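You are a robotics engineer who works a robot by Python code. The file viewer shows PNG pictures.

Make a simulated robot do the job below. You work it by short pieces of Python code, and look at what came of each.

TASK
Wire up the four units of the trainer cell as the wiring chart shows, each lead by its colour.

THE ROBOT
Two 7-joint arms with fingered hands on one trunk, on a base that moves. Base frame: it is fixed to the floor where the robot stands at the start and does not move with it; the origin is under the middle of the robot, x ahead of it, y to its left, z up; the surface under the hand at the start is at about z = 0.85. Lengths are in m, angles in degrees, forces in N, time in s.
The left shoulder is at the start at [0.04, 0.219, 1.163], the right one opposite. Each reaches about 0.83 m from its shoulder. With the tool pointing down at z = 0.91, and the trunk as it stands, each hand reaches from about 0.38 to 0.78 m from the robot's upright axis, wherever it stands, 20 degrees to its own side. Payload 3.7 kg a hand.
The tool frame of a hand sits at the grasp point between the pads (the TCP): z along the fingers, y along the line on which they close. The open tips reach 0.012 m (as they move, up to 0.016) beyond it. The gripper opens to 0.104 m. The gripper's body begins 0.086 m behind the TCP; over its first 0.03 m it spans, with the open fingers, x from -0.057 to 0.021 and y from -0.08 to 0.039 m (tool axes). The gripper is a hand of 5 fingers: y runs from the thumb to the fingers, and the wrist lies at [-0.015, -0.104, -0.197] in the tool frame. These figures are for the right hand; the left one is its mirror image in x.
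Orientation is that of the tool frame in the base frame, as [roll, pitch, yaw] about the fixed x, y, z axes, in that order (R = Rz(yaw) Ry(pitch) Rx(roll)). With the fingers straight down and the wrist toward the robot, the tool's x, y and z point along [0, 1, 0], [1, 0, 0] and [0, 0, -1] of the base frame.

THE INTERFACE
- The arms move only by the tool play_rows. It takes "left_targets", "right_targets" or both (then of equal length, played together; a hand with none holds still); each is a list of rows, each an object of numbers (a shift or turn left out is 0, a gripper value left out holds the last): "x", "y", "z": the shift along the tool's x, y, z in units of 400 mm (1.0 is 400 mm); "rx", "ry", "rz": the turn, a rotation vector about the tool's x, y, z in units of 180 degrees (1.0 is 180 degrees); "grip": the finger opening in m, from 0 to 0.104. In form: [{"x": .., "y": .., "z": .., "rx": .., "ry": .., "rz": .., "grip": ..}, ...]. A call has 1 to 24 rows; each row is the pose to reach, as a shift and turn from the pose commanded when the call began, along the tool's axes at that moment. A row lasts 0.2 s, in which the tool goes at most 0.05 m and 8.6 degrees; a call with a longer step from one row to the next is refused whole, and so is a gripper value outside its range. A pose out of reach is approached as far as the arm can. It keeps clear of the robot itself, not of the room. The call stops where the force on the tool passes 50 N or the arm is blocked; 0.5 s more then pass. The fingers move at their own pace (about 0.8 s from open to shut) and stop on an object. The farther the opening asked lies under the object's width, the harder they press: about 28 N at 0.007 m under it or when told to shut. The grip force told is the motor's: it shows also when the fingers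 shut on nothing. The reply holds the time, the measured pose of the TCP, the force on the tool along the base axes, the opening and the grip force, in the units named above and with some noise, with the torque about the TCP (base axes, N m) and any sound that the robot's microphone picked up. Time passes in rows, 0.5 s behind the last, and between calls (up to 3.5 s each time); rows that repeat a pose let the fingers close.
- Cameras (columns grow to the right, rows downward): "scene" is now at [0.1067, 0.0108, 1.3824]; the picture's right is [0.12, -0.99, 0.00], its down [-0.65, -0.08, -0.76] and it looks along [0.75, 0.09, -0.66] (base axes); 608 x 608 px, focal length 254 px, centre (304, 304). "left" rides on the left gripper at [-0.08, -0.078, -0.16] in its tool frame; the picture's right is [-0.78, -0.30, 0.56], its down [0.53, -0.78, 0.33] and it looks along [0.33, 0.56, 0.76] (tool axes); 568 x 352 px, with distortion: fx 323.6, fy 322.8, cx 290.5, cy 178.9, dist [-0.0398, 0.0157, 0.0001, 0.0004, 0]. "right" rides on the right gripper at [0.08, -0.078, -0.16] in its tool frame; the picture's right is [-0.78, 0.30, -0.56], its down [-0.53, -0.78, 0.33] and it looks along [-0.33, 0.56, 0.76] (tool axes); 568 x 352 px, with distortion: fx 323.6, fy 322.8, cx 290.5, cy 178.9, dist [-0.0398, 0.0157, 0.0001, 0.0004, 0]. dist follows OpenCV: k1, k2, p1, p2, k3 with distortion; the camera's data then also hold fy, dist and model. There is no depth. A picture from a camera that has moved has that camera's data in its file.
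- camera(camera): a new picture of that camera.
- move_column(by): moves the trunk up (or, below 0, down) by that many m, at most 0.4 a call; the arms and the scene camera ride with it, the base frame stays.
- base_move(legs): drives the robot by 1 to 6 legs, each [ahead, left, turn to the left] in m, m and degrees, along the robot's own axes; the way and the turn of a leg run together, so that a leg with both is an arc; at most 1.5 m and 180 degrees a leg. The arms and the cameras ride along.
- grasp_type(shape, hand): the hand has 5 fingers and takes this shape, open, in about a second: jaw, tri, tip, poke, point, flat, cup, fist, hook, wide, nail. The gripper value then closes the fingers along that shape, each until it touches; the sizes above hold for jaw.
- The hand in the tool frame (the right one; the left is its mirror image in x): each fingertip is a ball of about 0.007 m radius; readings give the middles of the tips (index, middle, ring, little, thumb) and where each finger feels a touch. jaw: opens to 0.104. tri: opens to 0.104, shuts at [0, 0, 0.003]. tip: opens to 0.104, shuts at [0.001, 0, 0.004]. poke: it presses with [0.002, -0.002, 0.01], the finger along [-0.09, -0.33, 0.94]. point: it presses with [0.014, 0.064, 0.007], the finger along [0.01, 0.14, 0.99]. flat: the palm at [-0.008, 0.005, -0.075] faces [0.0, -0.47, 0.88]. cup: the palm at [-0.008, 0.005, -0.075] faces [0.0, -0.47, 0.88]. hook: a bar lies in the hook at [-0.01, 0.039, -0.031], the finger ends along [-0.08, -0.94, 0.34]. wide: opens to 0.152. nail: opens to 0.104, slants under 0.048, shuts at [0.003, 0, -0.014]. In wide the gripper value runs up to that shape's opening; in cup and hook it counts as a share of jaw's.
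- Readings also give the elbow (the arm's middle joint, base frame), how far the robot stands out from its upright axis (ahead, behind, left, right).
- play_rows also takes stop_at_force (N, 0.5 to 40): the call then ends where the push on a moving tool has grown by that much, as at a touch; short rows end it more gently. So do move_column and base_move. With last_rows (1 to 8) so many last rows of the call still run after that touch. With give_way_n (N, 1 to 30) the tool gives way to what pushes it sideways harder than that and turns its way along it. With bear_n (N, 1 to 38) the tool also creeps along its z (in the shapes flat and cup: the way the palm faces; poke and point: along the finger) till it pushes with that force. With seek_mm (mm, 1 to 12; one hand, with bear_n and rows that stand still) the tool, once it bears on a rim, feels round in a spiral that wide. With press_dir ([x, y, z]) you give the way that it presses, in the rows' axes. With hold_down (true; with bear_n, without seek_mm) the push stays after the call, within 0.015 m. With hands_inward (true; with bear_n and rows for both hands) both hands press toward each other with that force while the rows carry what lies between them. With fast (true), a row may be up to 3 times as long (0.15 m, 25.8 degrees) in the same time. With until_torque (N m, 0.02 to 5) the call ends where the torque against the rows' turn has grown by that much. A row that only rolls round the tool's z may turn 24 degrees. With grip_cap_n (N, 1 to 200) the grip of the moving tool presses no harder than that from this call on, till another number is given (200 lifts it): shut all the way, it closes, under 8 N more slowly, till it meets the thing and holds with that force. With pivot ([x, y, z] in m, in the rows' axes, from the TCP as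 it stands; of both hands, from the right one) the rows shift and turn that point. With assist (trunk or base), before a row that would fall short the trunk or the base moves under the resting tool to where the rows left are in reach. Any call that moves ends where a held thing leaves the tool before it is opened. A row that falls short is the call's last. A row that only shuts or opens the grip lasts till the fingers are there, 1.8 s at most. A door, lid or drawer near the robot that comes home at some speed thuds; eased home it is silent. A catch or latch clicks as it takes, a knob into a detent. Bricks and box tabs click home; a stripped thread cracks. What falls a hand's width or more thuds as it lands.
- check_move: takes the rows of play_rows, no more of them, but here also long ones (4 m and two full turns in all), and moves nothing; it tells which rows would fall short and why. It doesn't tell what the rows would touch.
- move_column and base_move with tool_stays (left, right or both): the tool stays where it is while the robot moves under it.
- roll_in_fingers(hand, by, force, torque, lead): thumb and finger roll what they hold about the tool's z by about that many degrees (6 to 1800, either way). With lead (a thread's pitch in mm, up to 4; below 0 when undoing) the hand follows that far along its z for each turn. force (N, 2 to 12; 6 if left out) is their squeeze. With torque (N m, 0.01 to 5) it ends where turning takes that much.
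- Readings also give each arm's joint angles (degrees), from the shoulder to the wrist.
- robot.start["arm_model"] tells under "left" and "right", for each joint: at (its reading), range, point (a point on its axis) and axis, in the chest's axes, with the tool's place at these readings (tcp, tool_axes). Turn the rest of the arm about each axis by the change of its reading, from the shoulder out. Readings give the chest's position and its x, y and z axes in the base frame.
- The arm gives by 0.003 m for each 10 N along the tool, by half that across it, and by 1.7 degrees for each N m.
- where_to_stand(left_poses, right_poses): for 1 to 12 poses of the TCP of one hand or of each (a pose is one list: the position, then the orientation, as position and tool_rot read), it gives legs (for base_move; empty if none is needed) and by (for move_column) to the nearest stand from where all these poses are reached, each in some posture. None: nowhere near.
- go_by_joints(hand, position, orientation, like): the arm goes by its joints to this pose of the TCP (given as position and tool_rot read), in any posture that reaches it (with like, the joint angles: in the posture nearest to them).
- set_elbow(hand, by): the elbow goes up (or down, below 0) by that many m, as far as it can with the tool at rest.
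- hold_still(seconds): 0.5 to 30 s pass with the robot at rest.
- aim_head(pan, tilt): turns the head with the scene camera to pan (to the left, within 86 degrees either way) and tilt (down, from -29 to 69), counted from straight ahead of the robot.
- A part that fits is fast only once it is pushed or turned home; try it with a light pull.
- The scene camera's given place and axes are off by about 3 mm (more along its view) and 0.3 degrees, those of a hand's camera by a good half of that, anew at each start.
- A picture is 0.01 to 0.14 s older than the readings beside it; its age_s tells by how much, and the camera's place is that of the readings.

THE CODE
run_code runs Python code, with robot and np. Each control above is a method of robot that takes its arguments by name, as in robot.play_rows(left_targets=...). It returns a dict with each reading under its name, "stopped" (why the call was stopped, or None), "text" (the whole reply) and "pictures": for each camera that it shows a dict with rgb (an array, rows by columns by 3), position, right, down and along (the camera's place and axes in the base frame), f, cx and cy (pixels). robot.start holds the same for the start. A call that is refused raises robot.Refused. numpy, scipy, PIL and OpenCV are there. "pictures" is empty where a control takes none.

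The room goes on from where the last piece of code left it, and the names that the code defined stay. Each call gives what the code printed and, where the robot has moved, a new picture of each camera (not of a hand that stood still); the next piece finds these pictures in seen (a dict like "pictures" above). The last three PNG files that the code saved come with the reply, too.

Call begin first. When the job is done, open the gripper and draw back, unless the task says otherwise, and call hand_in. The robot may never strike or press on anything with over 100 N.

Request:
begin()

```text
The code runs in /workdir/runs/start0.
clock: 0.0
left_position: [0.4957, 0.2792, 1.2127]
left_tool_rot: [-179.9, 0.1, 90.0]
left_ft_force: [0.2, 0.0, 0.2]
left_moment: [0.01, 0.0, 0.04]
left_width: 0.1036
left_grasp_force: 0.1
left_shape: jaw
left_fingertips: [[-0.0051, 0.058, 0.0027], [0.0112, 0.0589, 0.0035], [0.0281, 0.0601, 0.0003], [0.043, 0.057, -0.0191], [0.0, -0.0594, 0.0018]]
left_joint angles: [94.7, 48.0, -45.6, 97.3, 70.3, -110.4, 37.4]
left_elbow: [0.2586, 0.4475, 1.1961]
right_position: [0.4081, -0.1247, 1.2582]
right_tool_rot: [-179.8, 0.1, 90.1]
right_ft_force: [-0.2, 0.2, 0.2]
right_moment: [0.01, 0.01, 0.0]
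right_width: 0.1035
right_grasp_force: 0.1
right_shape: jaw
right_fingertips: [[0.0056, 0.058, 0.0027], [-0.0103, 0.0589, 0.0043], [-0.0281, 0.0583, 0.0], [-0.0428, 0.0572, -0.0191], [-0.0001, -0.0596, 0.002]]
right_joint angles: [119.2, 35.3, -64.8, 105.5, 89.3, -111.5, 68.6]
right_elbow: [0.2739, -0.3886, 1.3031]
trunk travel left (down, up): [-0.4, 0.071]
robot x, y, heading: [-0.0035, -0.0027, -0.1]
stands out: [0.571, 0.343, 0.525, 0.46]
chest position: [0.0025, 0.0003, 1.1623]
chest axes: [[1.0, 0.0, -0.0021], [0.0, 1.0, -0.0006], [0.0021, 0.0006, 1.0]]
head pan, tilt: [6.8, 40.8]
at 0 s; pictures: scene, right, left
```

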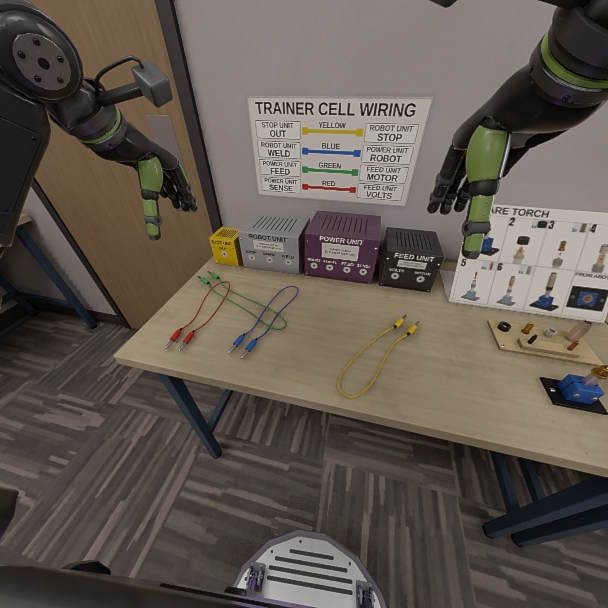

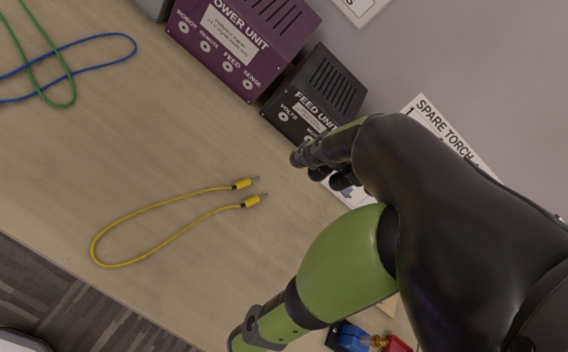

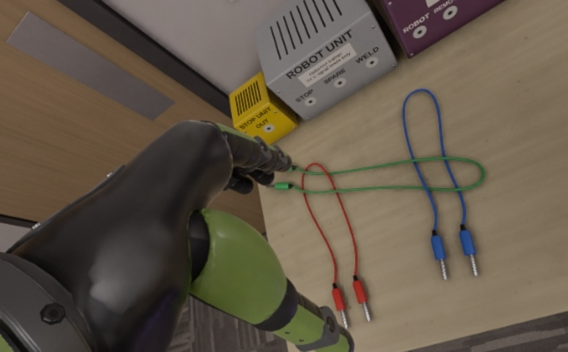

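```python
from PIL import Image
import cv2, json
print(robot.start.keys())
P=robot.start['pictures']
for k,v in P.items():
    print(k,{a:(b if a!='rgb' else b.shape) for a,b in v.items()})
def crop(p,box,name,s=4):
    im=Image.fromarray(p['rgb']).crop(box)
    im=im.resize((int(im.width*s),int(im.height*s)),Image.LANCZOS); im.save(name)
crop(P['scene'],(200,85,460,300),'a.png',4)
crop(P['scene'],(140,250,440,420),'b.png',4)
print(json.dumps(robot.start['arm_model']))
```

```text
dict_keys(['stopped', 'text', 'clock', 'left_position', 'left_tool_rot', 'left_ft_force', 'left_moment', 'left_width', 'left_grasp_force', 'left_shape', 'left_fingertips', 'left_joint angles', 'left_elbow', 'right_position', 'right_tool_rot', 'right_ft_force', 'right_moment', 'right_width', 'right_grasp_force', 'right_shape', 'right_fingertips', 'right_joint angles', 'right_elbow', 'trunk travel left (down, up)', 'robot x, y, heading', 'stands out', 'chest position', 'chest axes', 'head pan, tilt', 'pictures', 'arm_model'])
scene {'position': array([0.1067, 0.0108, 1.3824]), 'right': array([ 1.184e-01, -9.930e-01,  3.000e-04]), 'down': array([-0.6504, -0.0778, -0.7556]), 'along': array([ 0.7503,  0.0892, -0.655 ]), 'f': 254.4, 'cx': 304.0, 'cy': 304.0, 'age_s': 0.049, 'rgb': (608, 608, 3)}
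right {'position': array([ 0.3301, -0.0446,  1.4213]), 'right': array([ 0.2991, -0.7761,  0.5552]), 'down': array([-0.7757, -0.5367, -0.3322]), 'along': array([ 0.5557, -0.3312, -0.7626]), 'f': 323.6, 'cx': 290.5, 'cy': 178.9, 'fy': 322.8, 'dist': array([-0.0398,  0.0157,  0.0001,  0.0004,  0.    ]), 'model': 'radial', 'age_s': 0.034, 'rgb': (352, 568, 3)}
left {'position': array([0.4186, 0.1973, 1.3723]), 'right': array([-0.2971, -0.7775, -0.5542]), 'down': array([-0.778 ,  0.5336, -0.3316]), 'along': array([ 0.5535,  0.3327, -0.7635]), 'f': 323.6, 'cx': 290.5, 'cy': 178.9, 'fy': 322.8, 'dist': array([-0.0398,  0.0157,  0.0001,  0.0004,  0.    ]), 'model': 'radial', 'age_s': 0.029, 'rgb': (352, 568, 3)}
{"left": {"at": [94.67, 48.04, -45.59, 97.25, 70.29, -110.44, 37.36], "range": [[-66.0, 170.0], [-23.0, 147.0], [-147.0, 147.0], [2.0, 144.0], [-164.0, 164.0], [-115.0, 115.0], [-172.0, 172.0]], "point": [[0.0376, 0.1499, 0.0008], [0.0376, 0.2184, 0.0008], [0.101, 0.2892, 0.0061], [0.2583, 0.4448, 0.0335], [0.3086, 0.4051, 0.1047], [0.3849, 0.292, 0.2497], [0.4181, 0.292, 0.2059]], "axis": [[0.0, -1.0, -0.0006], [-0.0835, -0.0006, 0.9965], [-0.6662, -0.7436, -0.0562], [0.5782, -0.4675, -0.6687], [-0.3831, 0.5681, -0.7284], [-0.4831, -0.7953, -0.3662], [-0.604, -0.0001, 0.797]], "slides": [false, false, false, false, false, false, false], "tcp": [0.4899, 0.277, 0.0528], "tool_axes": [[-0.0007, 1.0, -0.0004], [1.0, 0.0007, 0.0027], [0.0027, -0.0004, -1.0]]}, "right": {"at": [119.24, 35.32, -64.81, 105.5, 89.28, -111.5, 68.6], "range": [[-66.0, 170.0], [-23.0, 147.0], [-147.0, 147.0], [2.0, 144.0], [-164.0, 164.0], [-115.0, 115.0], [-172.0, 172.0]], "point": [[0.0376, -0.1513, 0.0006], [0.0376, -0.2198, 0.0005], [0.1053, -0.2749, 0.0386], [0.2681, -0.3885, 0.1399], [0.2876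, -0.3146, 0.1976], [0.2972, -0.1422, 0.2968], [0.3304, -0.1421, 0.253]], "axis": [[0.0, -1.0, -0.0006], [0.4903, 0.0005, -0.8716], [0.7112, -0.5783, 0.3997], [-0.6581, -0.3478, 0.6678], [0.0481, 0.8657, 0.4983], [0.7431, -0.3644, 0.5613], [0.6034, 0.002, -0.7975]], "slides": [false, false, false, false, false, false, false], "tcp": [0.402, -0.1268, 0.0998], "tool_axes": [[-0.0016, 1.0, 0.0012], [1.0, 0.0016, 0.002], [0.002, 0.0013, -1.0]]}}
at 0 s; pictures: a.png, b.png
```

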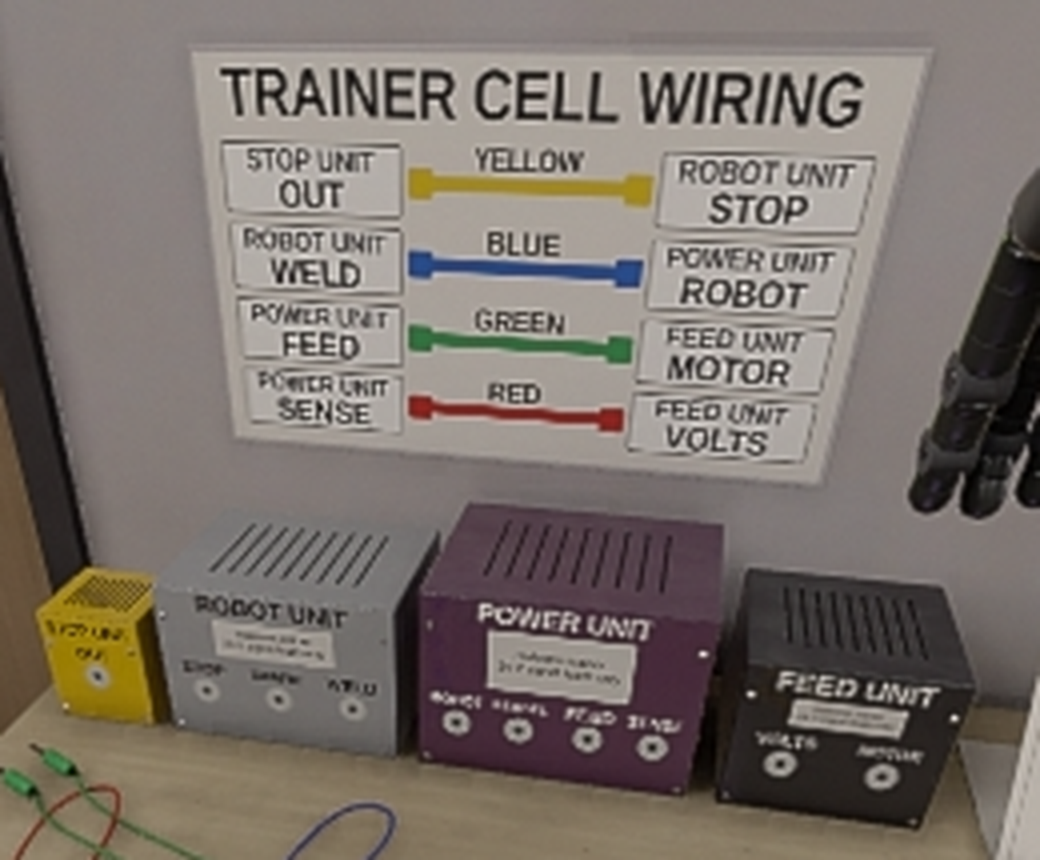

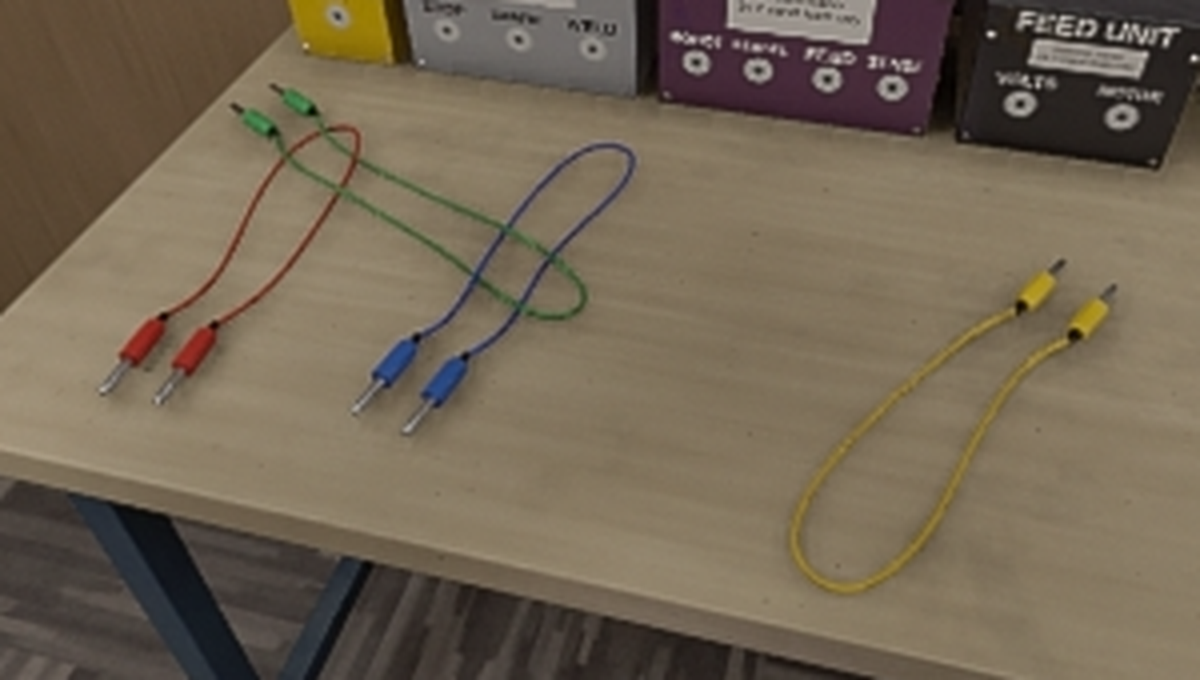

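```python
from scipy.spatial.transform import Rotation as Rot
np.set_printoptions(precision=4,suppress=True)
def KD(p):
    K=np.array([[p['f'],0,p['cx']],[0,p.get('fy',p['f']),p['cy']],[0,0,1.]])
    return K,np.array(p.get('dist',np.zeros(5)),float)
def Rc(p): 
    M=np.array([p['right'],p['down'],p['along']]).T
    U,_,V=np.linalg.svd(M); return U@V
def ray(p,uv):
    K,D=KD(p)
    x=cv2.undistortPoints(np.array([[uv]],float),K,D)[0,0]
    d=Rc(p)@np.array([x[0],x[1],1.]); return np.array(p['position']),d/np.linalg.norm(d)
def onz(p,uv,z):
    o,d=ray(p,uv); return o+d*(z-o[2])/d[2]
def proj(p,X):
    K,D=KD(p); X=np.atleast_2d(X).astype(float)
    c=(X-p['position'])@Rc(p)
    return cv2.projectPoints(c,np.zeros(3),np.zeros(3),K,D)[0][:,0]
def tri(obs):
    A=np.zeros((3,3));b=np.zeros(3)
    for p,uv in obs:
        o,d=ray(p,uv);M=np.eye(3)-np.outer(d,d);A+=M;b+=M@o
    X=np.linalg.solve(A,b)
    return X,[np.round(proj(p,X)[0]-uv,1) for p,uv in obs]
from PIL import ImageDraw
def crop(p,box,name,s=4,grid=20,marks=None):
    im=Image.fromarray(p['rgb']).crop(box)
    im=im.resize((int(im.width*s),int(im.height*s)),Image.BICUBIC)
    d=ImageDraw.Draw(im)
    if grid:
        for x in range((box[0]//grid+1)*grid,box[2],grid):
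            X=(x+.5-box[0])*s; d.line([(X,0),(X,8)],fill=(255,255,0)); d.text((X+2,8),str(x),fill=(255,255,0))
        for y in range((box[1]//grid+1)*grid,box[3],grid):
            Y=(y+.5-box[1])*s; d.line([(0,Y),(8,Y)],fill=(255,255,0)); d.text((10,Y-5),str(y),fill=(255,255,0))
    if marks is not None:
        for u,v in marks:
            X=(u+.5-box[0])*s;Y=(v+.5-box[1])*s
            d.line([(X-5,Y),(X+5,Y)],fill=(0,255,255));d.line([(X,Y-5),(X,Y+5)],fill=(0,255,255))
    im.save(name)
P0=P
crop(P['left'],(220,0,520,340),'a.png',4)
crop(P['right'],(0,0,380,280),'b.png',3.5)
```

```text
at 0 s; pictures: a.png, b.png
```

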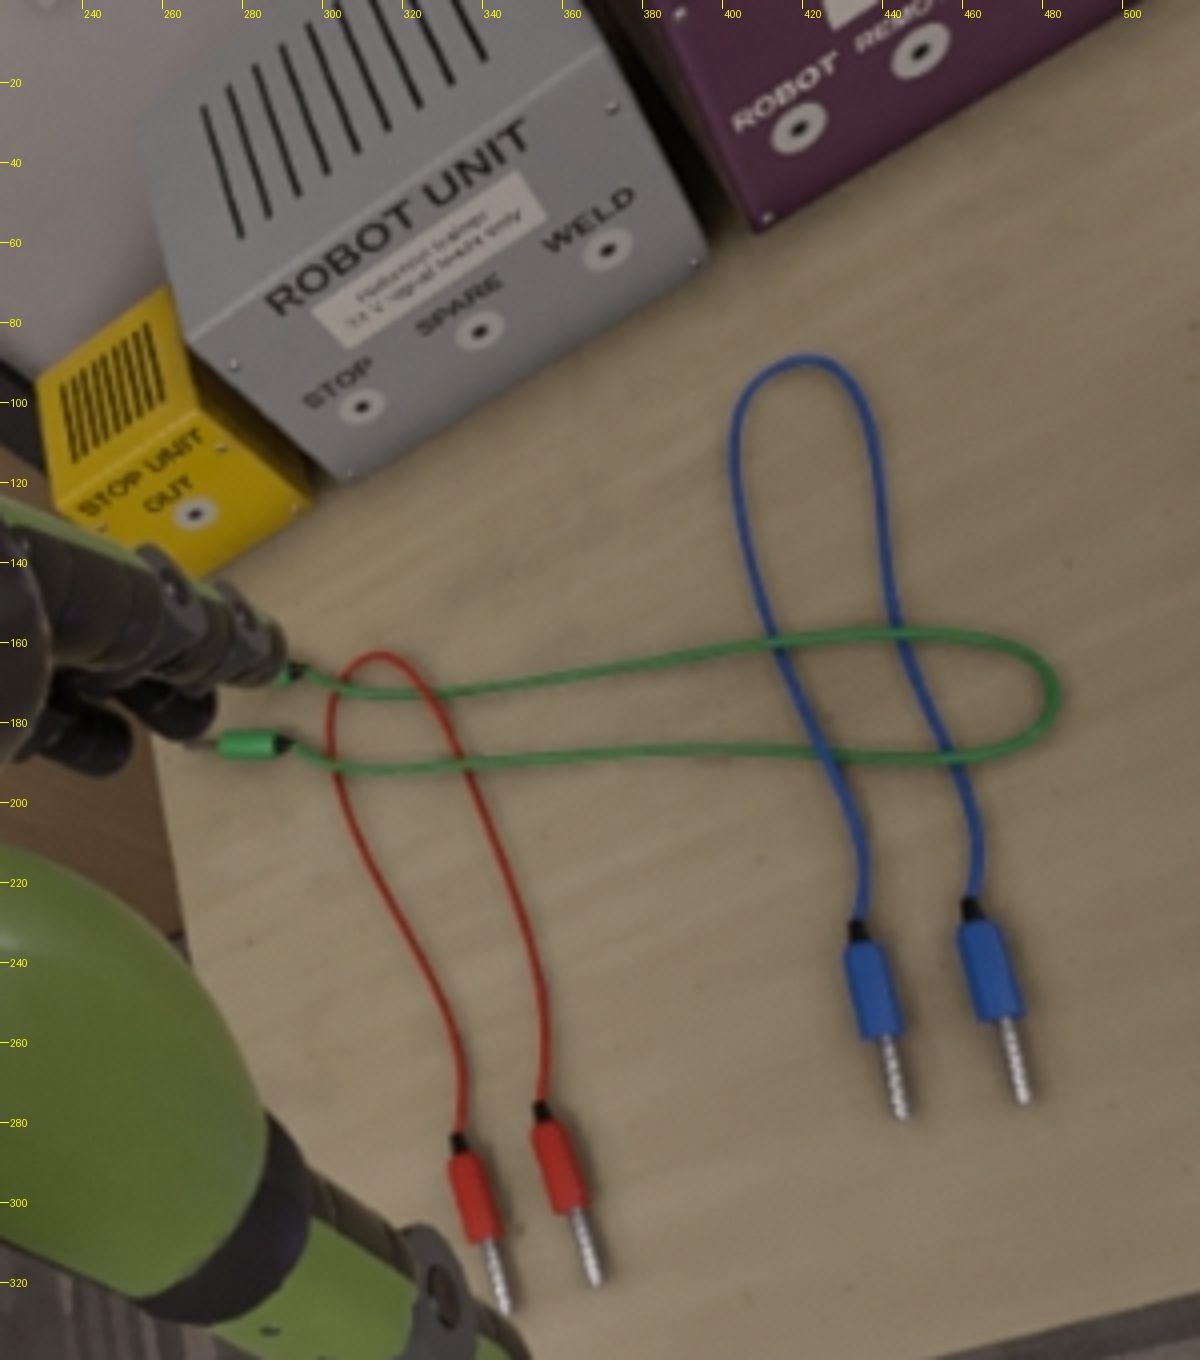

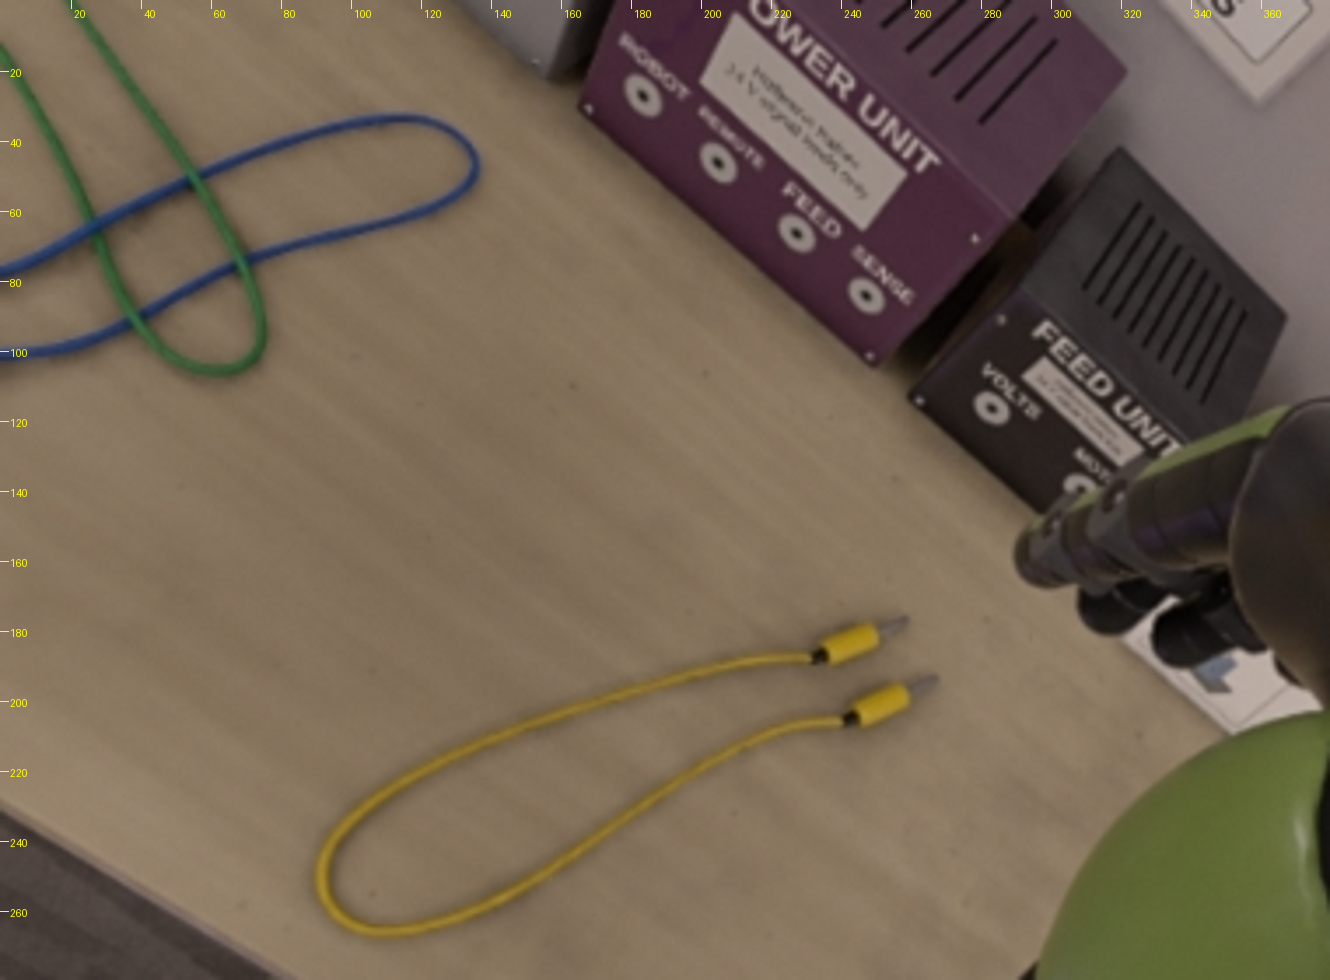

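```python
S,L,R_=P0['scene'],P0['left'],P0['right']
def s_(x,y): return (200+x/4-.5,85+y/4-.5)
def s2(x,y): return (140+x/4-.5,250+y/4-.5)
def l_(x,y): return (220+x/4-.5,y/4-.5)
def r_(x,y): return (x/3.5-.5,y/3.5-.5)
ob={'OUT':[(S,s_(97,676)),(L,l_(195,514))],
'STOP':[(S,s_(207,690)),(L,l_(362,407))],
'SPARE':[(S,s_(278,699)),(L,l_(479,331))],
'WELD':[(S,s_(352,709)),(L,l_(607,250))],
'ROBOT':[(S,s_(456,722)),(L,l_(799,128)),(R_,r_(643,95))],
'REMOTE':[(S,s_(518,730)),(L,l_(920,51)),(R_,r_(718,162))],
'FEED':[(S,s_(587,739)),(R_,r_(797,233))],
'SENSE':[(S,s_(652,747)),(R_,r_(866,295))],
'VOLTS':[(S,s_(780,764)),(R_,r_(992,408))],
'b1tip':[(S,s2(355,413)),(L,l_(902,1117))],
'b1back':[(S,s2(414,342)),(L,l_(859,942))],
'b2tip':[(S,s2(406,433)),(L,l_(1025,1103))],
'b2back':[(S,s2(463,359)),(L,l_(975,921))],
'r1tip':[(S,s2(102,393)),(L,l_(507,1312))],
'r1back':[(S,s2(160,320)),(L,l_(462,1153))],
'r2tip':[(S,s2(158,404)),(L,l_(597,1286))],
'r2back':[(S,s2(212,328)),(L,l_(545,1122))],
'y1tip':[(S,s2(1063,261)),(R_,r_(907,620))],
'y1back':[(S,s2(1024,304)),(R_,r_(826,654))],
'y2tip':[(S,s2(1114,286)),(R_,r_(938,680))],
'y2back':[(S,s2(1077,332)),(R_,r_(857,716))],
'g1back':[(S,s2(270,130)),(L,l_(275,744))],
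'g1tip':[(S,s2(232,105)),(L,l_(185,742))],
'pw_bl':[(S,s_(416,762)),(L,l_(757,234)),(R_,r_(577,106))],
'pw_br':[(S,s_(686,797)),(R_,r_(876,368))],
'pw_tr':[(S,s_(721,628)),(R_,r_(1020,213))],
'pw_trb':[(S,s_(724,523)),(R_,r_(1128,71))],
}
for k,o in ob.items(): print(k,*tri(o))
for n,uv in dict(tl=(114,357),fr=(607,472),bl=(213,257),b1=s2(1122,117)).items(): print(n,onz(S,uv,0.85))
```

```text
OUT [0.9039 0.4071 0.9039] [array([-0.1,  0. ]), array([ 0.1, -0.2])]
STOP [0.8932 0.2995 0.9025] [array([-0.2,  0.1]), array([ 0.2, -0.5])]
SPARE [0.8856 0.2312 0.9027] [array([-0.1,  0.1]), array([ 0.1, -0.3])]
WELD [0.8784 0.1624 0.9016] [array([-0.1,  0.1]), array([ 0.1, -0.3])]
ROBOT [0.8605 0.0711 0.9094] [array([-1.1, -0.7]), array([-0.3, -0.3]), array([0.9, 2.6])]
REMOTE [0.8557 0.0174 0.9082] [array([-1.1, -0.7]), array([-0.4, -0.4]), array([0.9, 2.5])]
FEED [ 0.8575 -0.0418  0.9018] [array([-1.2, -0.5]), array([1.2, 1.9])]
SENSE [ 0.8521 -0.0964  0.9012] [array([-1.3, -0.5]), array([1.3, 1.8])]
VOLTS [ 0.8467 -0.203   0.8955] [array([-1.3, -0.3]), array([1.3, 1.4])]
b1tip [0.4943 0.2537 0.8572] [array([-0.,  0.]), array([ 0., -0.])]
b1back [0.5552 0.2338 0.8603] [array([-0.4,  0.1]), array([ 0.3, -0.6])]
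b2tip [0.4818 0.2158 0.8586] [array([-0.1,  0. ]), array([ 0.1, -0.1])]
b2back [0.5424 0.1956 0.8624] [array([-0.4,  0.2]), array([ 0.4, -0.6])]
r1tip [0.4898 0.4234 0.8582] [array([ 0.1, -0. ]), array([-0.1,  0.1])]
r1back [0.5517 0.4138 0.8637] [array([-0.1,  0. ]), array([ 0.1, -0.2])]
r2tip [0.4856 0.3836 0.8579] [array([-0.3,  0. ]), array([ 0.2, -0.3])]
r2back [0.5477 0.3742 0.8648] [array([-0.3,  0.1]), array([ 0.3, -0.4])]
y1tip [ 0.6989 -0.223   0.8547] [array([-1.4, -0.3]), array([1.3, 1.3])]
y1back [ 0.647  -0.1863  0.8568] [array([-1.3, -0.3]), array([1.3, 1.3])]
y2tip [ 0.6749 -0.2559  0.8553] [array([-1.1, -0.2]), array([1. , 0.9])]
y2back [ 0.6239 -0.2191  0.8563] [array([-1.4, -0.3]), array([1.3, 1.3])]
g1back [0.7776 0.4292 0.8626] [array([-0.1,  0. ]), array([ 0.1, -0.1])]
g1tip [0.8148 0.4812 0.8591] [array([ 0., -0.]), array([-0.,  0.])]
pw_bl [0.8656 0.1044 0.8629] [array([-0.4, -1. ]), array([-0.9,  0.3]), array([0.4, 2.6])]
pw_br [ 0.8543 -0.1326  0.8504] [array([-1.5, -0.5]), array([1.5, 1.9])]
pw_tr [ 0.8889 -0.1388  0.9955] [array([-1.6, -0.5]), array([1.5, 2.2])]
pw_trb [ 1.0351 -0.1512  1.0252] [array([-1.3, -0.5]), array([1.2, 2. ])]
tl [0.4516 0.5445 0.85  ]
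fr [ 0.3198 -0.5175  0.85  ]
bl [0.9619 0.4846 0.85  ]
b1 [ 0.9044 -0.3159  0.85  ]
at 0 s; pictures: none, as the robot has not moved
```

```python
for sh in ['tri','tip','nail']:
    r=robot.grasp_type(shape=sh,hand='right')
    print(sh,r['right_width'],r['right_fingertips'])
    for g in [0.04,0.025,0.013]:
        r=robot.play_rows(right_targets=[{'grip':g}]*2)
        print('  ',g,r['right_width'],r['right_fingertips'])
print(r['text'])
```

```text
tri 0.1021 [[0.009, 0.0576, 0.0034], [-0.0081, 0.059, 0.004], [-0.0253, -0.0082, -0.0508], [-0.0368, -0.009, -0.0554], [-0.0001, -0.0596, 0.002]]
   0.04 0.0402 [[0.0085, 0.027, 0.0036], [-0.009, 0.027, 0.004], [-0.0254, -0.0066, -0.055], [-0.0359, -0.0079, -0.0618], [0.0, -0.0272, 0.0029]]
   0.025 0.0236 [[0.0096, 0.0188, 0.0037], [-0.0086, 0.0184, 0.0042], [-0.0254, -0.0066, -0.055], [-0.0368, -0.0083, -0.0623], [-0.0011, -0.0198, 0.0025]]
   0.013 0.0134 [[0.0087, 0.0134, 0.0031], [-0.0083, 0.013, 0.0034], [-0.0258, -0.007, -0.0556], [-0.0368, -0.0083, -0.0623], [0.0003, -0.0139, 0.0027]]
tip 0.0984 [[0.0008, 0.0579, 0.0029], [-0.0095, -0.004, -0.0461], [-0.0248, -0.0066, -0.0554], [-0.0368, -0.0083, -0.0623], [0.0002, -0.0578, 0.0024]]
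   0.04 0.039 [[0.0002, 0.0266, 0.0043], [-0.0077, -0.0027, -0.047], [-0.0248, -0.0066, -0.0554], [-0.0359, -0.0075, -0.0626], [0.0002, -0.0278, 0.003]]
   0.025 0.0245 [[0.0001, 0.0187, 0.0043], [-0.0087, -0.0026, -0.0465], [-0.0248, -0.0066, -0.0554], [-0.0369, -0.0079, -0.0624], [0.0002, -0.0195, 0.0036]]
   0.013 0.0142 [[0.0008, 0.0134, 0.004], [-0.0083, -0.0025, -0.0469], [-0.0248, -0.0066, -0.0554], [-0.0354, -0.0079, -0.062], [0.0004, -0.0159, 0.0026]]
nail 0.0941 [[0.0004, 0.056, 0.0026], [-0.0081, -0.004, -0.0473], [-0.0248, -0.0066, -0.0554], [-0.0354, -0.0079, -0.062], [0.0001, -0.0588, 0.0025]]
   0.04 0.0402 [[0.0005, 0.0268, -0.0148], [-0.0081, -0.004, -0.0473], [-0.0248, -0.0066, -0.0554], [-0.0354, -0.0079, -0.062], [0.0014, -0.0272, -0.0151]]
   0.025 0.0251 [[0.0017, 0.0192, -0.0133], [-0.0082, -0.0025, -0.0471], [-0.0248, -0.0066, -0.0554], [-0.0372, -0.0087, -0.061], [0.0024, -0.0203, -0.0149]]
   0.013 0.0136 [[0.0036, 0.0142, -0.014], [-0.0082, -0.0025, -0.0471], [-0.0248, -0.0066, -0.0554], [-0.0364, -0.0083, -0.0623], [0.0026, -0.0141, -0.0154]]
clock: 17.0
left_position: [0.4961, 0.2788, 1.2125]
left_tool_rot: [-179.9, 0.1, 90.0]
left_ft_force: [0.3, 0.0, 0.4]
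left_mean force: [-0.11, 0.07, -0.11]
left_moment: [0.03, 0.0, 0.0]
left_width: 0.1036
left_grasp_force: 0.1
left_shape: jaw
left_fingertips: [[-0.0051, 0.058, 0.0027], [0.0112, 0.0589, 0.0035], [0.0281, 0.0601, 0.0003], [0.043, 0.057, -0.0191], [0.0, -0.0594, 0.0018]]
left_joint angles: [94.7, 48.0, -45.6, 97.1, 70.3, -110.4, 37.4]
left_elbow: [0.2586, 0.4475, 1.1961]
right_position: [0.4061, -0.1257, 1.2623]
right_tool_rot: [-179.7, 0.1, 90.1]
right_ft_force: [-0.4, -0.1, -0.2]
right_mean force: [-0.02, 0.04, 0.08]
right_moment: [0.02, 0.06, 0.01]
right_width: 0.0136
right_grasp_force: 0.1
right_shape: nail
right_fingertips: [[0.0036, 0.0142, -0.014], [-0.0082, -0.0025, -0.0471], [-0.0248, -0.0066, -0.0554], [-0.0364, -0.0083, -0.0623], [0.0026, -0.0141, -0.0154]]
right_joint angles: [119.4, 35.4, -64.7, 105.6, 89.5, -111.7, 68.6]
right_elbow: [0.2691, -0.3862, 1.3015]
right joints allow a turn about the tool's z of: [100.0, -140.0]
trunk travel left (down, up): [-0.4, 0.071]
robot x, y, heading: [-0.0035, -0.0027, -0.1]
stands out: [0.572, 0.343, 0.525, 0.461]
chest position: [0.0025, 0.0003, 1.1623]
chest axes: [[1.0, 0.0, -0.0021], [0.0, 1.0, -0.0006], [0.0021, 0.0006, 1.0]]
head pan, tilt: [6.8, 40.8]
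at 17 s; pictures: scene, right
```

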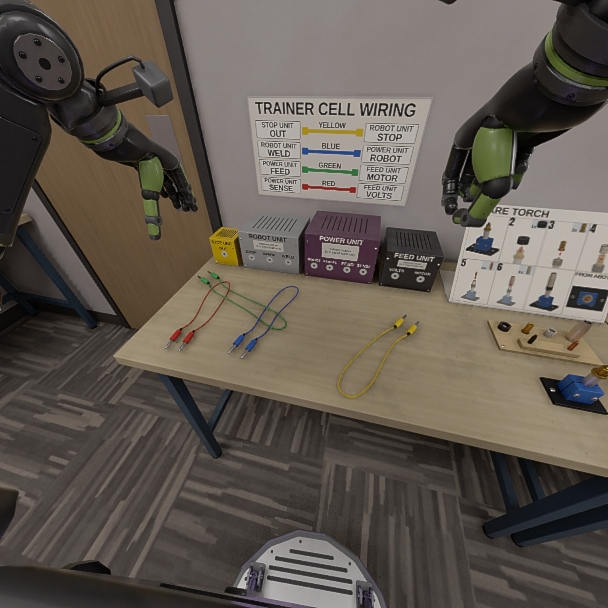

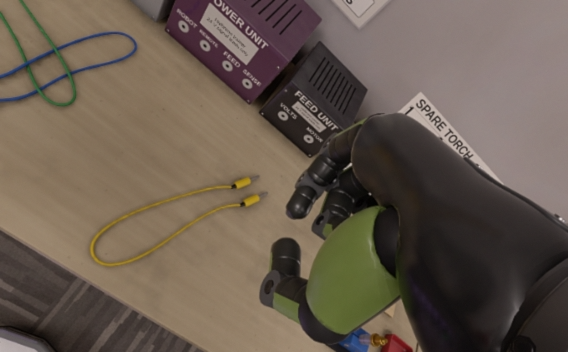

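```python
r=robot.aim_head(pan=-20,tilt=20)
pics={}
for sh in ['tri','tip']:
    r=robot.grasp_type(shape=sh,hand='right')
    r=robot.play_rows(right_targets=[{'grip':0.014}]*2)
    pics[sh]=(robot.camera(camera='scene')['pictures']['scene'],robot.camera(camera='right')['pictures']['right'])
im=Image.new('RGB',(1400,1300))
for i,sh in enumerate(pics):
    a=Image.fromarray(pics[sh][0]['rgb']).crop((200,100,480,380)).resize((700,700),Image.BICUBIC)
    b=Image.fromarray(pics[sh][1]['rgb']).crop((200,50,550,350)).resize((700,600),Image.BICUBIC)
    im.paste(a,(700*i,0));im.paste(b,(700*i,700))
im.save('a.png')
```

```text
at 25 s; pictures: scene, a.png
```

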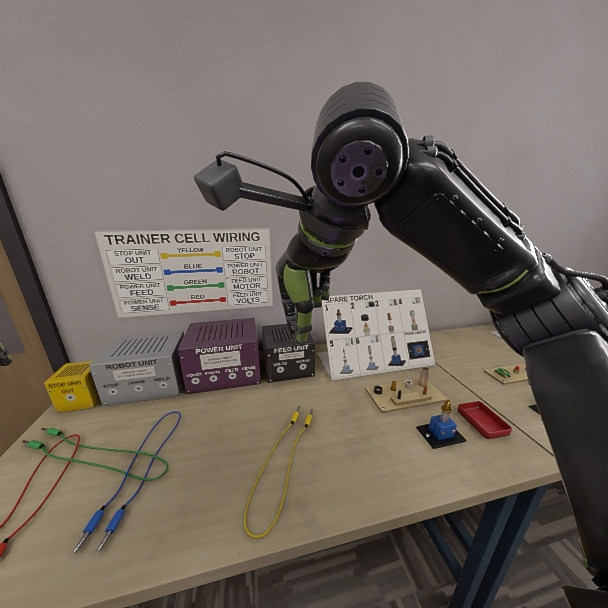

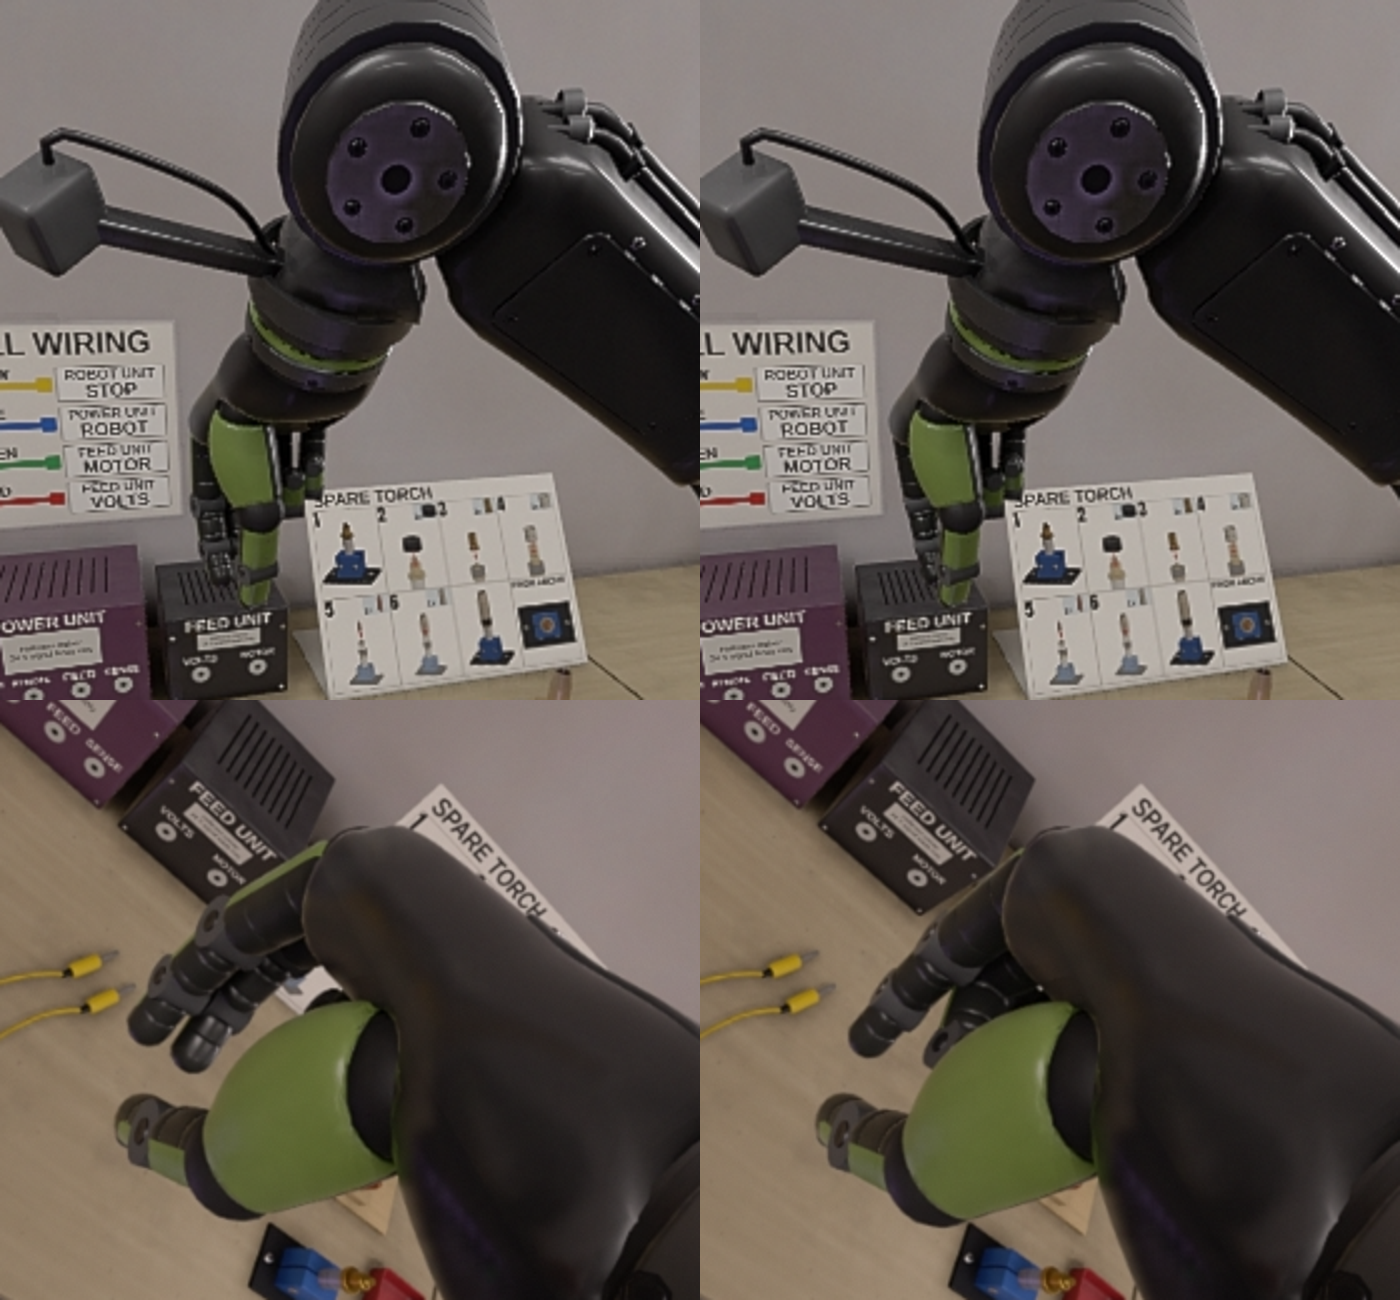

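```python
from scipy.optimize import least_squares
AM=robot.start['arm_model']
ST={'r':r}
def upd(r):
    if 'right_position' in r: ST['r']=r
    return r
def fk_chest(h,q):
    m=AM[h];R=np.eye(3);t=np.zeros(3);pts=[]
    for i in range(7):
        a=np.array(m['axis'][i]);a=a/np.linalg.norm(a);p=np.array(m['point'][i])
        pts.append(R@p+t)
        Ri=Rot.from_rotvec(a*np.radians(q[i]-m['at'][i])).as_matrix()
        t=R@(p-Ri@p)+t;R=R@Ri
    return R@np.array(m['tcp'])+t,R@np.array(m['tool_axes']).T,np.array(pts)
def chest(r=None):
    r=r or ST['r'];return np.array(r['chest position']),np.array(r['chest axes']).T
def fk(h,q,ch=None):
    c,C=ch or chest();p,R,pts=fk_chest(h,q);return c+C@p,C@R,pts@C.T+c
def ik(h,p,R,q0,ch=None,w=0.0005,margin=4):
    rg=np.array(AM[h]['range']);lo,hi=rg[:,0]+margin,rg[:,1]-margin
    q0=np.clip(q0,lo+.01,hi-.01)
    def f(q):
        pp,RR,_=fk(h,q,ch);return np.r_[(pp-p)*5,Rot.from_matrix(RR@R.T).as_rotvec(),w*np.radians(q-q0)*10]
    s=least_squares(f,q0,bounds=(lo,hi));e=f(s.x)
    return s.x,np.linalg.norm(e[:3])/5,np.degrees(np.linalg.norm(e[3:6]))
def pose(h,r=None):
    r=r or ST['r'];return np.array(r[h+'_position']),Rot.from_euler('xyz',r[h+'_tool_rot'],degrees=True).as_matrix()
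def eul(R): return Rot.from_matrix(R).as_euler('xyz',degrees=True)
def Rplug(h,yaw,tilt=0,roll=0,pitch=0):
    # plug heading yaw (index side), fingers tilted toward the plug's tip by tilt, rolled about plug axis by roll; pitch: plug tip down
    u=Rot.from_euler('ZY',[yaw,pitch],degrees=True).as_matrix()
    a,l,up=u.T
    t=np.radians(tilt)
    z=-up*np.cos(t)+a*np.sin(t); f=a*np.cos(t)+up*np.sin(t)
    x=f if h=='right' else -f
    R=np.array([x,np.cross(z,x),z]).T
    return Rot.from_rotvec(a*np.radians(roll)).as_matrix()@R
r=upd(robot.hold_still(seconds=0.5))
for h in ['left','right']:
    p,R,pts=fk(h,r[h+'_joint angles']);print(p,pose(h)[0],eul(R),pts[3],r[h+'_elbow'])
ch=(np.array([0,0,1.163]),np.eye(3))
for tilt in [0,30]:
  for P_ in [(0.6,-0.2,0.9),(0.55,0.0,0.87),(0.5,-0.35,0.87)]:
    print(tilt,P_)
    q=np.array([50,30,-30,80,60,-60,40.])
    for yaw in [90,60,30,0,-30,-60]:
        q,e,a=ik('right',np.array(P_),Rplug('right',yaw,tilt),q,ch);print('  ',yaw,np.round(q),round(e,3),round(a,1),fk('right',q,ch)[2][3])
    q=np.array([50,30,-30,80,60,-60,40.])
    for yaw in [120,150,180,210]:
        q,e,a=ik('right',np.array(P_),Rplug('right',yaw,tilt),q,ch);print('  ',yaw,np.round(q),round(e,3),round(a,1),fk('right',q,ch)[2][3])
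```

```text
[0.4929 0.2773 1.2141] [0.4961 0.2788 1.2125] [179.9873   0.1811  90.1114] [0.261  0.445  1.1951] [0.2586, 0.4475, 1.1961]
[ 0.4032 -0.1272  1.2622] [ 0.4061 -0.1257  1.2623] [-179.9894    0.0494   90.1301] [ 0.2703 -0.3885  1.3024] [0.2691, -0.3862, 1.3015]
0 (0.6, -0.2, 0.9)
   90 [ 54.  33. -47.  89.  36. -79.  38.] 0.0 0.0 [ 0.268  -0.3817  1.0163]
   60 [ 56.  25. -49.  86.  20. -96.  65.] 0.0 0.0 [ 0.2879 -0.3414  1.01  ]
   30 [  59.   15.  -48.   74.   11. -111.   87.] 0.0 0.0 [ 0.3108 -0.2886  1.0165]
   0 [  80.   12.  -82.   52.   49. -111.  125.] 0.0 0.0 [ 0.3473 -0.2673  1.1105]
   -30 [  83.   -7.  -80.    8.   51. -110.  131.] 0.002 0.8 [ 0.3478 -0.1594  1.1295]
   -60 [  87.   -5. -128.    8.  114. -111.  158.] 0.02 6.2 [ 0.3513 -0.1779  1.1346]
   120 [ 55.  36. -45.  82.  58. -69.   0.] 0.0 0.0 [ 0.2638 -0.3944  1.0245]
   150 [ 59.  31. -41.  66.  76. -77. -41.] 0.0 0.0 [ 0.2842 -0.3726  1.0337]
   180 [ 69.  21. -42.  40.  83. -92. -80.] 0.0 0.0 [ 0.3233 -0.3235  1.0707]
   210 [  82.    8.  -47.    8.   79. -103. -120.] 0.01 3.3 [ 0.3521 -0.252   1.1315]
0 (0.55, 0.0, 0.87)
   90 [ 55.  10. -60.  88.  21. -89.  58.] 0.0 0.0 [ 0.3014 -0.2589  0.9907]
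   60 [  56.    0.  -59.   78.   10. -105.   81.] 0.0 0.0 [ 0.3052 -0.2037  0.9929]
   30 [  71.   -6.  -77.   60.   33. -111.  116.] 0.0 0.0 [ 0.335  -0.1695  1.0636]
   0 [  78.  -19.  -85.   28.   51. -111.  134.] 0.0 0.1 [ 0.3246 -0.0976  1.1025]
   -30 [  82.  -19.  -96.   22.   77. -111.  159.] 0.017 5.4 [ 0.3277 -0.0977  1.1198]
   -60 [  82.  -19.  -95.    7.   91. -111.  168.] 0.03 12.2 [ 0.328  -0.0976  1.1219]
   120 [ 55.  17. -58.  88.  38. -73.  27.] 0.0 0.0 [ 0.298  -0.2947  0.9975]
   150 [ 57.  17. -54.  78.  61. -69. -14.] 0.0 0.0 [ 0.3026 -0.2953  1.0052]
   180 [ 61.  10. -50.  60.  78. -79. -54.] 0.0 0.0 [ 0.3202 -0.2604  1.0239]
   210 [ 72.  -3. -50.  28.  83. -94. -94.] 0.0 0.0 [ 0.3417 -0.1891  1.0765]
0 (0.5, -0.35, 0.87)
   90 [ 32.  63. -35. 106.  48. -65.  34.] 0.0 0.0 [ 0.1345 -0.4962  1.0401]
   60 [ 34.  54. -35. 109.  29. -87.  64.] 0.0 0.0 [ 0.1615 -0.4688  1.0097]
   30 [  39.   43.  -37.  103.   18. -109.   85.] 0.0 0.0 [ 0.2019 -0.4262  0.9862]
   0 [  72.   46.  -81.   90.   50. -111.  130.] 0.0 0.0 [ 0.2614 -0.4341  1.0929]
   -30 [  84.   39.  -98.   74.   73. -111.  155.] 0.0 0.0 [ 0.2958 -0.4025  1.1325]
   -60 [ 100.   25. -140.   56.  119.  -97.  168.] 0.0 0.0 [ 0.3283 -0.3427  1.2011]
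   120 [ 32.  62. -30.  96.  74. -61. -12.] 0.0 0.0 [ 0.1361 -0.4947  1.038 ]
   150 [ 39.  55. -29.  81.  90. -77. -52.] 0.0 0.0 [ 0.1712 -0.4737  1.0269]
   180 [ 51.  47. -34.  63.  93. -96. -84.] 0.0 0.0 [ 0.2236 -0.4428  1.0344]
   210 [  63.   39.  -47.   46.   91. -111. -114.] 0.0 0.0 [ 0.2728 -0.4079  1.062 ]
30 (0.6, -0.2, 0.9)
   90 [ 44.  38. -33.  85.  60. -62.  32.] 0.0 0.0 [ 0.2276 -0.4059  0.9896]
   60 [ 37.  31. -29.  99.  25. -73.  71.] 0.0 0.0 [ 0.2163 -0.3766  0.9526]
   30 [ 38.  20. -32.  98.  -1. -94.  97.] 0.0 0.0 [ 0.2362 -0.32    0.9366]
   0 [  44.    8.  -35.   85.  -18. -111.  117.] 0.0 0.0 [ 0.2691 -0.2532  0.9484]
   -30 [  50.  -17.   -6.   58.  -56. -111.  126.] 0.0 0.0 [ 0.2823 -0.1259  0.9839]
   -60 [  77.  -17.   26.    8.  -66. -111.  168.] 0.008 2.5 [ 0.3394 -0.1338  1.1133]
   120 [ 54.  29. -28.  58.  79. -78. -14.] 0.0 0.0 [ 0.2768 -0.364   1.0119]
   150 [ 77.  14. -30.   8.  77. -93. -60.] 0.008 2.4 [ 0.3447 -0.2845  1.1134]
   180 [  80.   10.  -37.    8.   75. -103.  -80.] 0.036 10.9 [ 0.35   -0.2624  1.1237]
   210 [  82.    5.  -58.    8.   80. -111. -105.] 0.053 15.8 [ 0.3537 -0.2286  1.1319]
30 (0.55, 0.0, 0.87)
   90 [ 40.  18. -44.  95.  31. -66.  57.] 0.0 0.0 [ 0.2462 -0.3055  0.9396]
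   60 [ 35.   8. -45.  99.   0. -84.  87.] 0.0 0.0 [ 0.233  -0.2517  0.9149]
   30 [  37.   -4.  -47.   89.  -20. -102.  109.] 0.0 0.0 [ 0.2382 -0.1816  0.92  ]
   0 [  40.  -19.  -40.   69.  -36. -111.  127.] 0.005 2.1 [ 0.2383 -0.1043  0.9459]
   -30 [  74.  -19.  -83.   31.   41. -111.  168.] 0.024 9.4 [ 0.3199 -0.0977  1.0836]
   -60 [  76.  -19.  -66.   17.   39. -111.  168.] 0.055 26.3 [ 0.3247 -0.0993  1.1001]
   120 [ 48.  18. -43.  78.  65. -64.  14.] 0.0 0.0 [ 0.2758 -0.3068  0.972 ]
   150 [ 60.   7. -40.  46.  81. -81. -29.] 0.0 0.0 [ 0.3187 -0.2455  1.0175]
   180 [ 76.  -8. -41.   8.  81. -94. -67.] 0.017 5.2 [ 0.3443 -0.1644  1.1014]
   210 [  78.  -12.  -47.    8.   76. -103.  -88.] 0.041 12.8 [ 0.3404 -0.1383  1.1121]
30 (0.5, -0.35, 0.87)
   90 [ 15.  56.  -8.  92.  79. -59.  13.] 0.0 0.0 [ 0.1054 -0.4797  0.9936]
   60 [  6.  44.   3. 110.  40. -66.  53.] 0.0 0.0 [ 0.0799 -0.4399  0.9382]
   30 [  9.  30.  -1. 117.   6. -85.  80.] 0.0 0.0 [ 0.0999 -0.3787  0.8955]
   0 [  17.   19.   -9.  112.  -21. -104.   99.] 0.0 0.0 [ 0.1476 -0.3181  0.882 ]
   -30 [  27.   -1.   -2.   96.  -51. -111.  108.] 0.0 0.0 [ 0.1995 -0.2118  0.8902]
   -60 [  43.  -17.   21.   73.  -78. -111.  127.] 0.0 0.0 [ 0.2601 -0.135   0.9531]
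   120 [ 35.  47. -13.  68.  90. -84. -25.] 0.0 0.0 [ 0.1791 -0.4481  0.9936]
   150 [  57.   37.  -25.   37.   85. -105.  -59.] 0.0 0.0 [ 0.2665 -0.4021  1.0396]
   180 [  78.   26.  -97.    8.  129. -111.  -95.] 0.011 3.2 [ 0.3253 -0.3395  1.1012]
   210 [  85.   20. -143.   16.  155. -111. -120.] 0.017 5.9 [ 0.3381 -0.3153  1.1234]
at 25 s; pictures: scene
```

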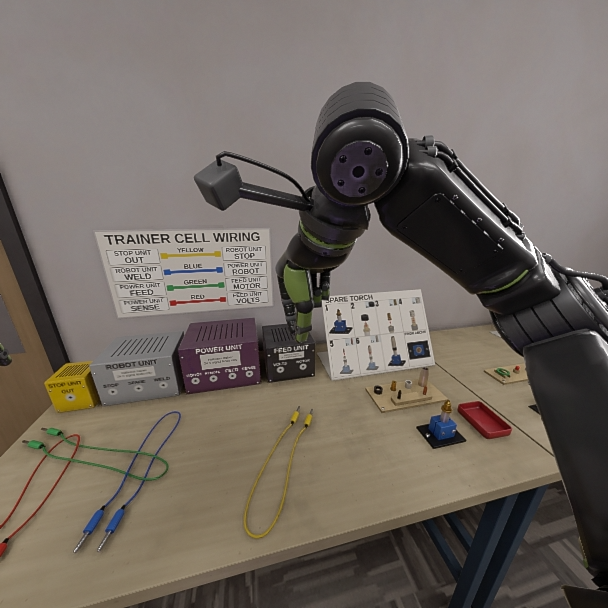

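```python
r=upd(robot.aim_head(pan=0,tilt=69))
r=upd(robot.grasp_type(shape='tri',hand='left'))
r=upd(robot.grasp_type(shape='tri',hand='right'))
```

```text
at 28 s; pictures: scene, right
```

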